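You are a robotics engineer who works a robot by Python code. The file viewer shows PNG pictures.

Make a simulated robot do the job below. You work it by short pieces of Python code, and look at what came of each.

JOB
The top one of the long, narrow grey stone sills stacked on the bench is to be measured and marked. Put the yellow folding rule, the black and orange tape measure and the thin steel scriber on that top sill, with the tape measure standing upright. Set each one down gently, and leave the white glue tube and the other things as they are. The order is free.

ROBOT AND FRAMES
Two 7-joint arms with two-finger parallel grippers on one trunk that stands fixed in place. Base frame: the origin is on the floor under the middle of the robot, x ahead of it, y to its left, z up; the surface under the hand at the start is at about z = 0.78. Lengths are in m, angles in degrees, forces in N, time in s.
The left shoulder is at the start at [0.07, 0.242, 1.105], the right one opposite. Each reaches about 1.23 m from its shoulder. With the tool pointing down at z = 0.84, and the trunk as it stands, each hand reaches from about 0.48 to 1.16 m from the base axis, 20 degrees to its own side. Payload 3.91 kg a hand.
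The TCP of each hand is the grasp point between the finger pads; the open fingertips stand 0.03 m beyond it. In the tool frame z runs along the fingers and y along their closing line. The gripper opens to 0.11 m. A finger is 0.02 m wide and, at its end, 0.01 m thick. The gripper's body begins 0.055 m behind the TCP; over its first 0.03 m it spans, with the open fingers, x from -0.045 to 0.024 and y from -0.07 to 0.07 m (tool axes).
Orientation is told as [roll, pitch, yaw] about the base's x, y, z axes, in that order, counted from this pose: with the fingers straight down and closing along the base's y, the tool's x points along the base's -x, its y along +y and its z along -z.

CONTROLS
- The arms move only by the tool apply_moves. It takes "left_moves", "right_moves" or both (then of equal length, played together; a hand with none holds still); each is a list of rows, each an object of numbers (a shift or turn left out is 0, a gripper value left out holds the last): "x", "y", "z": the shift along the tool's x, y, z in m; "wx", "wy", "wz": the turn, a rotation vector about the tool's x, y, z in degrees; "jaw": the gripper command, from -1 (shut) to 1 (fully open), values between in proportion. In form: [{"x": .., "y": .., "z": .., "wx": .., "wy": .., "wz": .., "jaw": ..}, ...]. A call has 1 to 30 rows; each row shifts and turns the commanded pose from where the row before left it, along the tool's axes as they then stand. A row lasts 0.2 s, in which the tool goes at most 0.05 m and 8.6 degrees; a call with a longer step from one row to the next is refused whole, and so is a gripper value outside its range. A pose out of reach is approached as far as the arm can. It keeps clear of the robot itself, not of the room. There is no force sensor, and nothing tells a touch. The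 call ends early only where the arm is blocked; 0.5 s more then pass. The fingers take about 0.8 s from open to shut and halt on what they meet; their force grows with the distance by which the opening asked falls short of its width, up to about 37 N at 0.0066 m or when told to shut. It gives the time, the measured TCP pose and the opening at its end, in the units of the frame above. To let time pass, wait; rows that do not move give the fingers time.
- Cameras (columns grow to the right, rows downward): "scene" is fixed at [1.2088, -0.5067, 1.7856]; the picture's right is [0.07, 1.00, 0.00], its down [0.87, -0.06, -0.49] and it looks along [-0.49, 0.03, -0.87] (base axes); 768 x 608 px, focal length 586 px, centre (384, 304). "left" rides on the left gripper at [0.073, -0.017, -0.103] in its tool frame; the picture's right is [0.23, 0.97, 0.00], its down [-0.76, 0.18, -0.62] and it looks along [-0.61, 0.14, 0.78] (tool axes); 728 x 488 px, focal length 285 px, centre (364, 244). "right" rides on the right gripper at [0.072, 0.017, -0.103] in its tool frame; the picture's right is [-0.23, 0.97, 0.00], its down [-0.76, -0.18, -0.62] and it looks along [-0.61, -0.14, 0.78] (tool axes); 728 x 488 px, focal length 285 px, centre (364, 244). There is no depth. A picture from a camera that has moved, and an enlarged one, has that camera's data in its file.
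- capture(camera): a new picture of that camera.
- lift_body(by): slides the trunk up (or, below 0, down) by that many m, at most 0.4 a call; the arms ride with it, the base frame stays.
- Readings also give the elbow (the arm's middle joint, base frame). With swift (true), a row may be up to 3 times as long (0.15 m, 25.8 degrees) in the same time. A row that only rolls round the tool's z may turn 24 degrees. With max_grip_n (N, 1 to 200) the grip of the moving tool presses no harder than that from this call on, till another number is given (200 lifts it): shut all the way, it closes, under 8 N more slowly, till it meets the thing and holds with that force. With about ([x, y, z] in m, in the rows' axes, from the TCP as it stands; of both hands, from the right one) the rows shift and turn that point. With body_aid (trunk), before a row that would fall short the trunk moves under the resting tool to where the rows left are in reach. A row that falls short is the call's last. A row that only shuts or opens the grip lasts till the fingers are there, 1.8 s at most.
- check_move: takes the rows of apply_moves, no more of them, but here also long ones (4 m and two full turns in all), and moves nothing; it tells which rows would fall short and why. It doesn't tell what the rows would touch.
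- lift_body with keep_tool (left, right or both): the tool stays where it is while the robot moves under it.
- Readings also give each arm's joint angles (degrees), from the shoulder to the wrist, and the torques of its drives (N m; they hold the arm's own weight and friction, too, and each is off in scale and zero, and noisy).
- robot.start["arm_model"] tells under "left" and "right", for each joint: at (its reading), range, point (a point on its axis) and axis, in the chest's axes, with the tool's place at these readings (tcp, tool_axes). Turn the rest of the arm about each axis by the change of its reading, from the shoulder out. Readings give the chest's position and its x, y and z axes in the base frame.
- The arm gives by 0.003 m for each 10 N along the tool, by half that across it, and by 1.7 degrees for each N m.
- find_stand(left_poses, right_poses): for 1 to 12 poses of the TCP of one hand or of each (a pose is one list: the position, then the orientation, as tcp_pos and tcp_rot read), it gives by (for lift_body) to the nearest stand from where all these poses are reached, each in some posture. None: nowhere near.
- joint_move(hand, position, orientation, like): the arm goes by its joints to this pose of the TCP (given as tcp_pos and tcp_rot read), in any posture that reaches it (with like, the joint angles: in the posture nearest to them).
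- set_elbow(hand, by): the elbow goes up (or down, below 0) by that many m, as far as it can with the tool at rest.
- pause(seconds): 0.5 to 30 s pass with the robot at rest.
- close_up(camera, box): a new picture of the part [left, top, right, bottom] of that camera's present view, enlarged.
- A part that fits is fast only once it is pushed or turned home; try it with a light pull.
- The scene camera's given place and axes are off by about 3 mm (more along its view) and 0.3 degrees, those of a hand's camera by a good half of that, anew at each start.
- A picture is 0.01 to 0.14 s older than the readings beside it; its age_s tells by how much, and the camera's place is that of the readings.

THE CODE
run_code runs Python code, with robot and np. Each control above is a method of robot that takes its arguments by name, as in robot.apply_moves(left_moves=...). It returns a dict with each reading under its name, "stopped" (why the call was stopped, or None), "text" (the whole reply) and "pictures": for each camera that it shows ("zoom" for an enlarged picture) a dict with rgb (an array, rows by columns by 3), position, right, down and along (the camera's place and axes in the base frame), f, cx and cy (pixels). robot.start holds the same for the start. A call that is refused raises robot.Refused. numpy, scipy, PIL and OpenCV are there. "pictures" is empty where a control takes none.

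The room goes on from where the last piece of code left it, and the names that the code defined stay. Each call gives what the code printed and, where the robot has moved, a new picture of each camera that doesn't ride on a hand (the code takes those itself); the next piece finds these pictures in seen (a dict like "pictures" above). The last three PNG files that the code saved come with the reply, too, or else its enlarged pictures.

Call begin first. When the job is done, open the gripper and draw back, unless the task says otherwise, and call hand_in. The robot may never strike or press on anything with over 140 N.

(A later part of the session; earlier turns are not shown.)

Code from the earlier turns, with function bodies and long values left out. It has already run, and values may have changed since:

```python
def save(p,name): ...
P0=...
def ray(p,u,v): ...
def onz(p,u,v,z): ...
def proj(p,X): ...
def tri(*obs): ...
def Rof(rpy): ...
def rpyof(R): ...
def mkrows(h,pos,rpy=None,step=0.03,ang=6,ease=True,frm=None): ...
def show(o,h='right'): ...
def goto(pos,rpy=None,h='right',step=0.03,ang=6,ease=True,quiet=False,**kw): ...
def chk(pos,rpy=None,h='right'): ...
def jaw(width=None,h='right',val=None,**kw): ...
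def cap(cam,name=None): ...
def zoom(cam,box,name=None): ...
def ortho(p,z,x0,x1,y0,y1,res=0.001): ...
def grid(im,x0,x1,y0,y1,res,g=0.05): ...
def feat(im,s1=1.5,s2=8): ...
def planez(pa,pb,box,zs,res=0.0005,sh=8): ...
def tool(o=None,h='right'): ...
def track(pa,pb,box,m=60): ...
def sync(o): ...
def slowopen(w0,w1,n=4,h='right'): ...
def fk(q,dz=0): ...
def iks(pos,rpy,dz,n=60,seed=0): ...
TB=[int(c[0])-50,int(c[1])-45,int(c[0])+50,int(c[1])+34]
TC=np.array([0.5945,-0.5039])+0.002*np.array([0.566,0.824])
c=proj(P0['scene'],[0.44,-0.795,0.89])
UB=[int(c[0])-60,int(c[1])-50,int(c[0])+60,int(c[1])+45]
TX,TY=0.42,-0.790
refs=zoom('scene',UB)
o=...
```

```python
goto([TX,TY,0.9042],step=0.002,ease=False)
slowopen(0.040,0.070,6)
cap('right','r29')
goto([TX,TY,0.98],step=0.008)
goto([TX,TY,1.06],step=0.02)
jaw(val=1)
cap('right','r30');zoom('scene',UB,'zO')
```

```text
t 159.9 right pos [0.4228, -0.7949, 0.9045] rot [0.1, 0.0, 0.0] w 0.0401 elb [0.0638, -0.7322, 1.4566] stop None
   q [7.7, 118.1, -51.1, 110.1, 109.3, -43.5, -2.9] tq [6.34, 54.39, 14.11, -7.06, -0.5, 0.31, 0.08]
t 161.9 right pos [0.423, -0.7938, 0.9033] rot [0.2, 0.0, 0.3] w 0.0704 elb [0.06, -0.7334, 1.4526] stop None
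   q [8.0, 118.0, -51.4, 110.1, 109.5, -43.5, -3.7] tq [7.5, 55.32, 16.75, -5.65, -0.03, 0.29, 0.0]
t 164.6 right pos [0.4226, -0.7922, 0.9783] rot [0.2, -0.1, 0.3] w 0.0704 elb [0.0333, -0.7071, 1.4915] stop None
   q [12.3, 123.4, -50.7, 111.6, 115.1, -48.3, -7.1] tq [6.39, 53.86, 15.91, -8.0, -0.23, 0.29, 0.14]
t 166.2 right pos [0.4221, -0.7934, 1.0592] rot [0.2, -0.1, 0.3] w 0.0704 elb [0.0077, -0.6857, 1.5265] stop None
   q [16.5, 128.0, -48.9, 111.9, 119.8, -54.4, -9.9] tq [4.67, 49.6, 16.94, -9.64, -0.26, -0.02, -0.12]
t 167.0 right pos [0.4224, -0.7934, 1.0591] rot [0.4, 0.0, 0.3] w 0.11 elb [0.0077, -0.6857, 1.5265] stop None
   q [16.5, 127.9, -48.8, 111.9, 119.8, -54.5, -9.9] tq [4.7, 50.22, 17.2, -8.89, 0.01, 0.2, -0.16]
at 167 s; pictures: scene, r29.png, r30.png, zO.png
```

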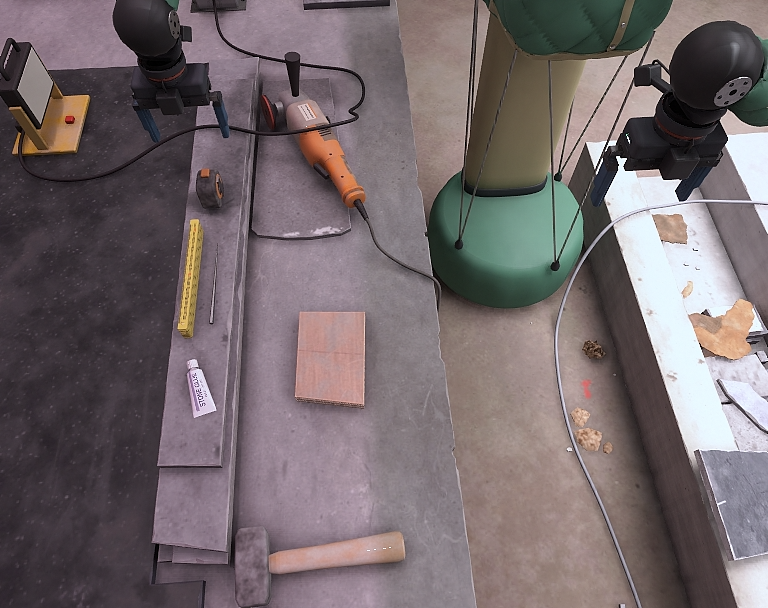

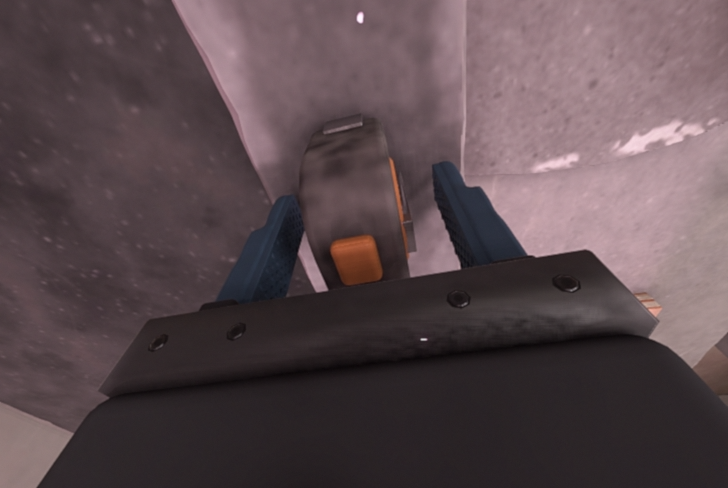

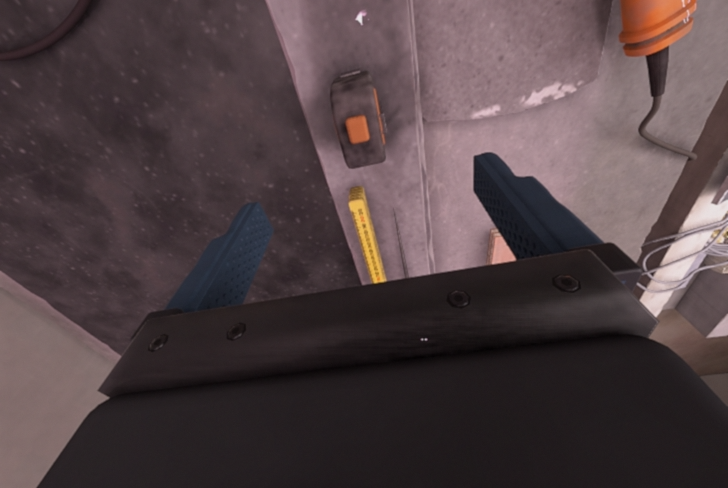

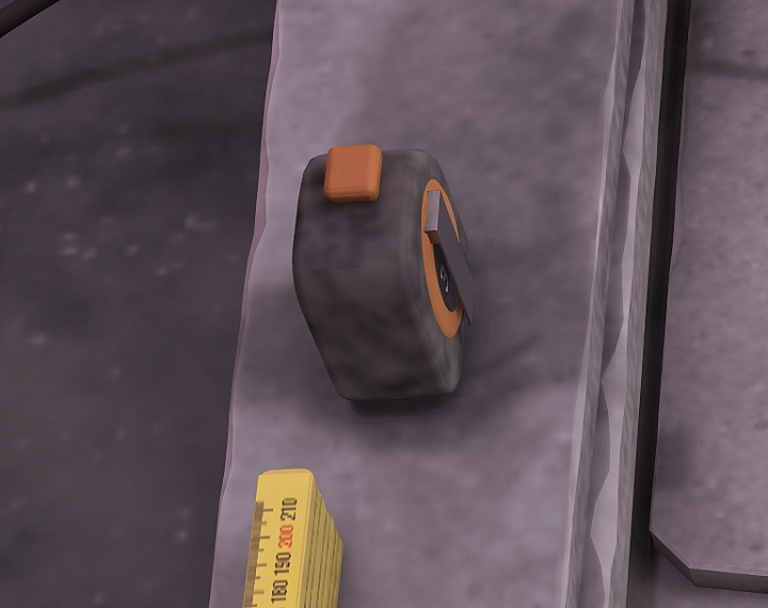

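```python
goto([0.55,-0.52,1.17],[0,0,0],step=0.03)
robot.pause(seconds=3)
f=cap('scene')
for n,b in dict(glue=(182,355,220,420),ply=(290,305,372,410),hammer=(232,525,410,590),polisher=(300,135,370,210),lamp=(16,45,95,160),sill_end=(148,455,240,570)).items():
    print(n,track(robot.start['pictures']['scene'],f,b,10))
zoom('scene',[70,150,420,480],'zfinal')
print('tape button',tri((P0['zO'],353,170),(P0['r30'],357,129)))
```

```text
t 170.1 right pos [0.5517, -0.5227, 1.1685] rot [-0.3, 0.0, 0.1] w 0.11 elb [0.1091, -0.6436, 1.5867] stop None
   q [-0.3, 132.7, -9.7, 122.9, 124.0, -61.3, 20.4] tq [12.23, 38.68, 17.03, -12.61, -0.07, 0.26, -0.12]
glue (array([-0.002 ,  0.0113]), 0.996)
ply (array([-0.0141,  0.0065]), 0.964)
hammer (array([0.0218, 0.0131]), 0.996)
polisher (array([-0.0194,  0.0522]), 0.911)
lamp (array([-0.0058, -0.0053]), 0.999)
sill_end (array([-0.0212,  0.0123]), 0.998)
tape button (array([ 0.4164, -0.7955,  0.9317]), [0.0002, 0.0002])
at 173 s; pictures: scene, zfinal.png
```

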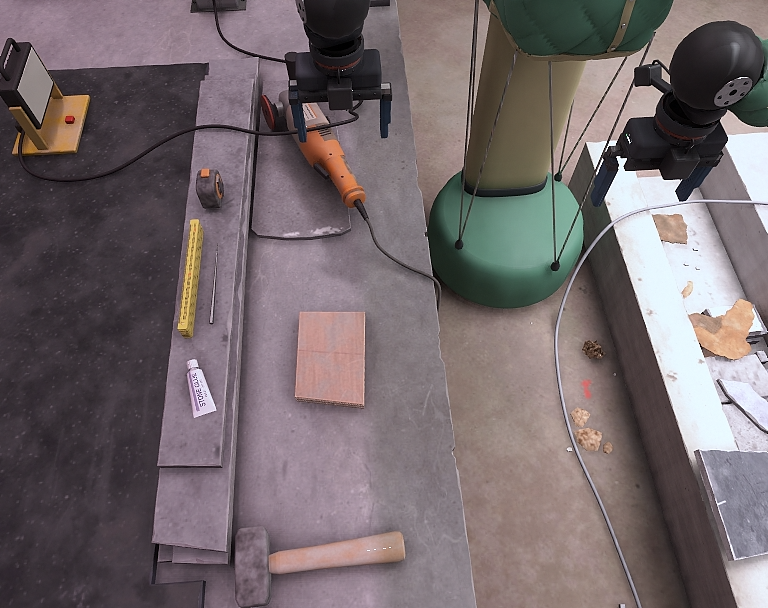

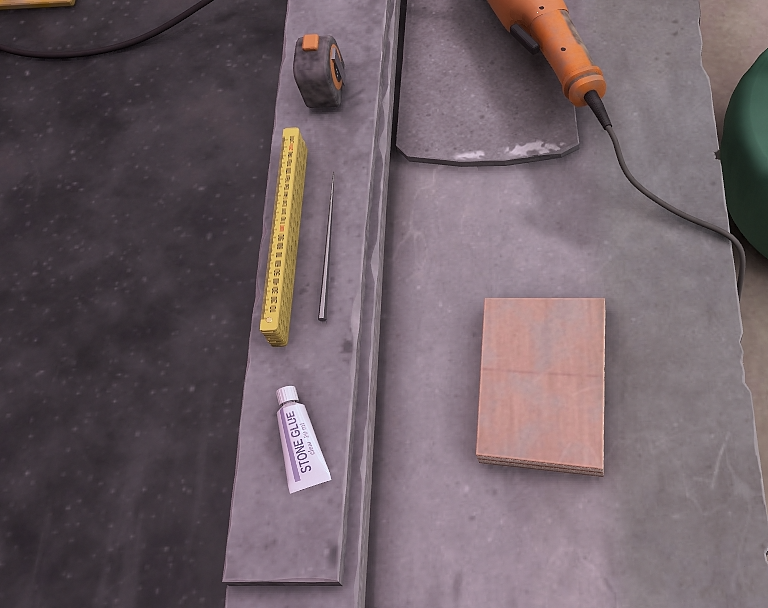

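Request:
hand_in()

```text
Handed in.
```

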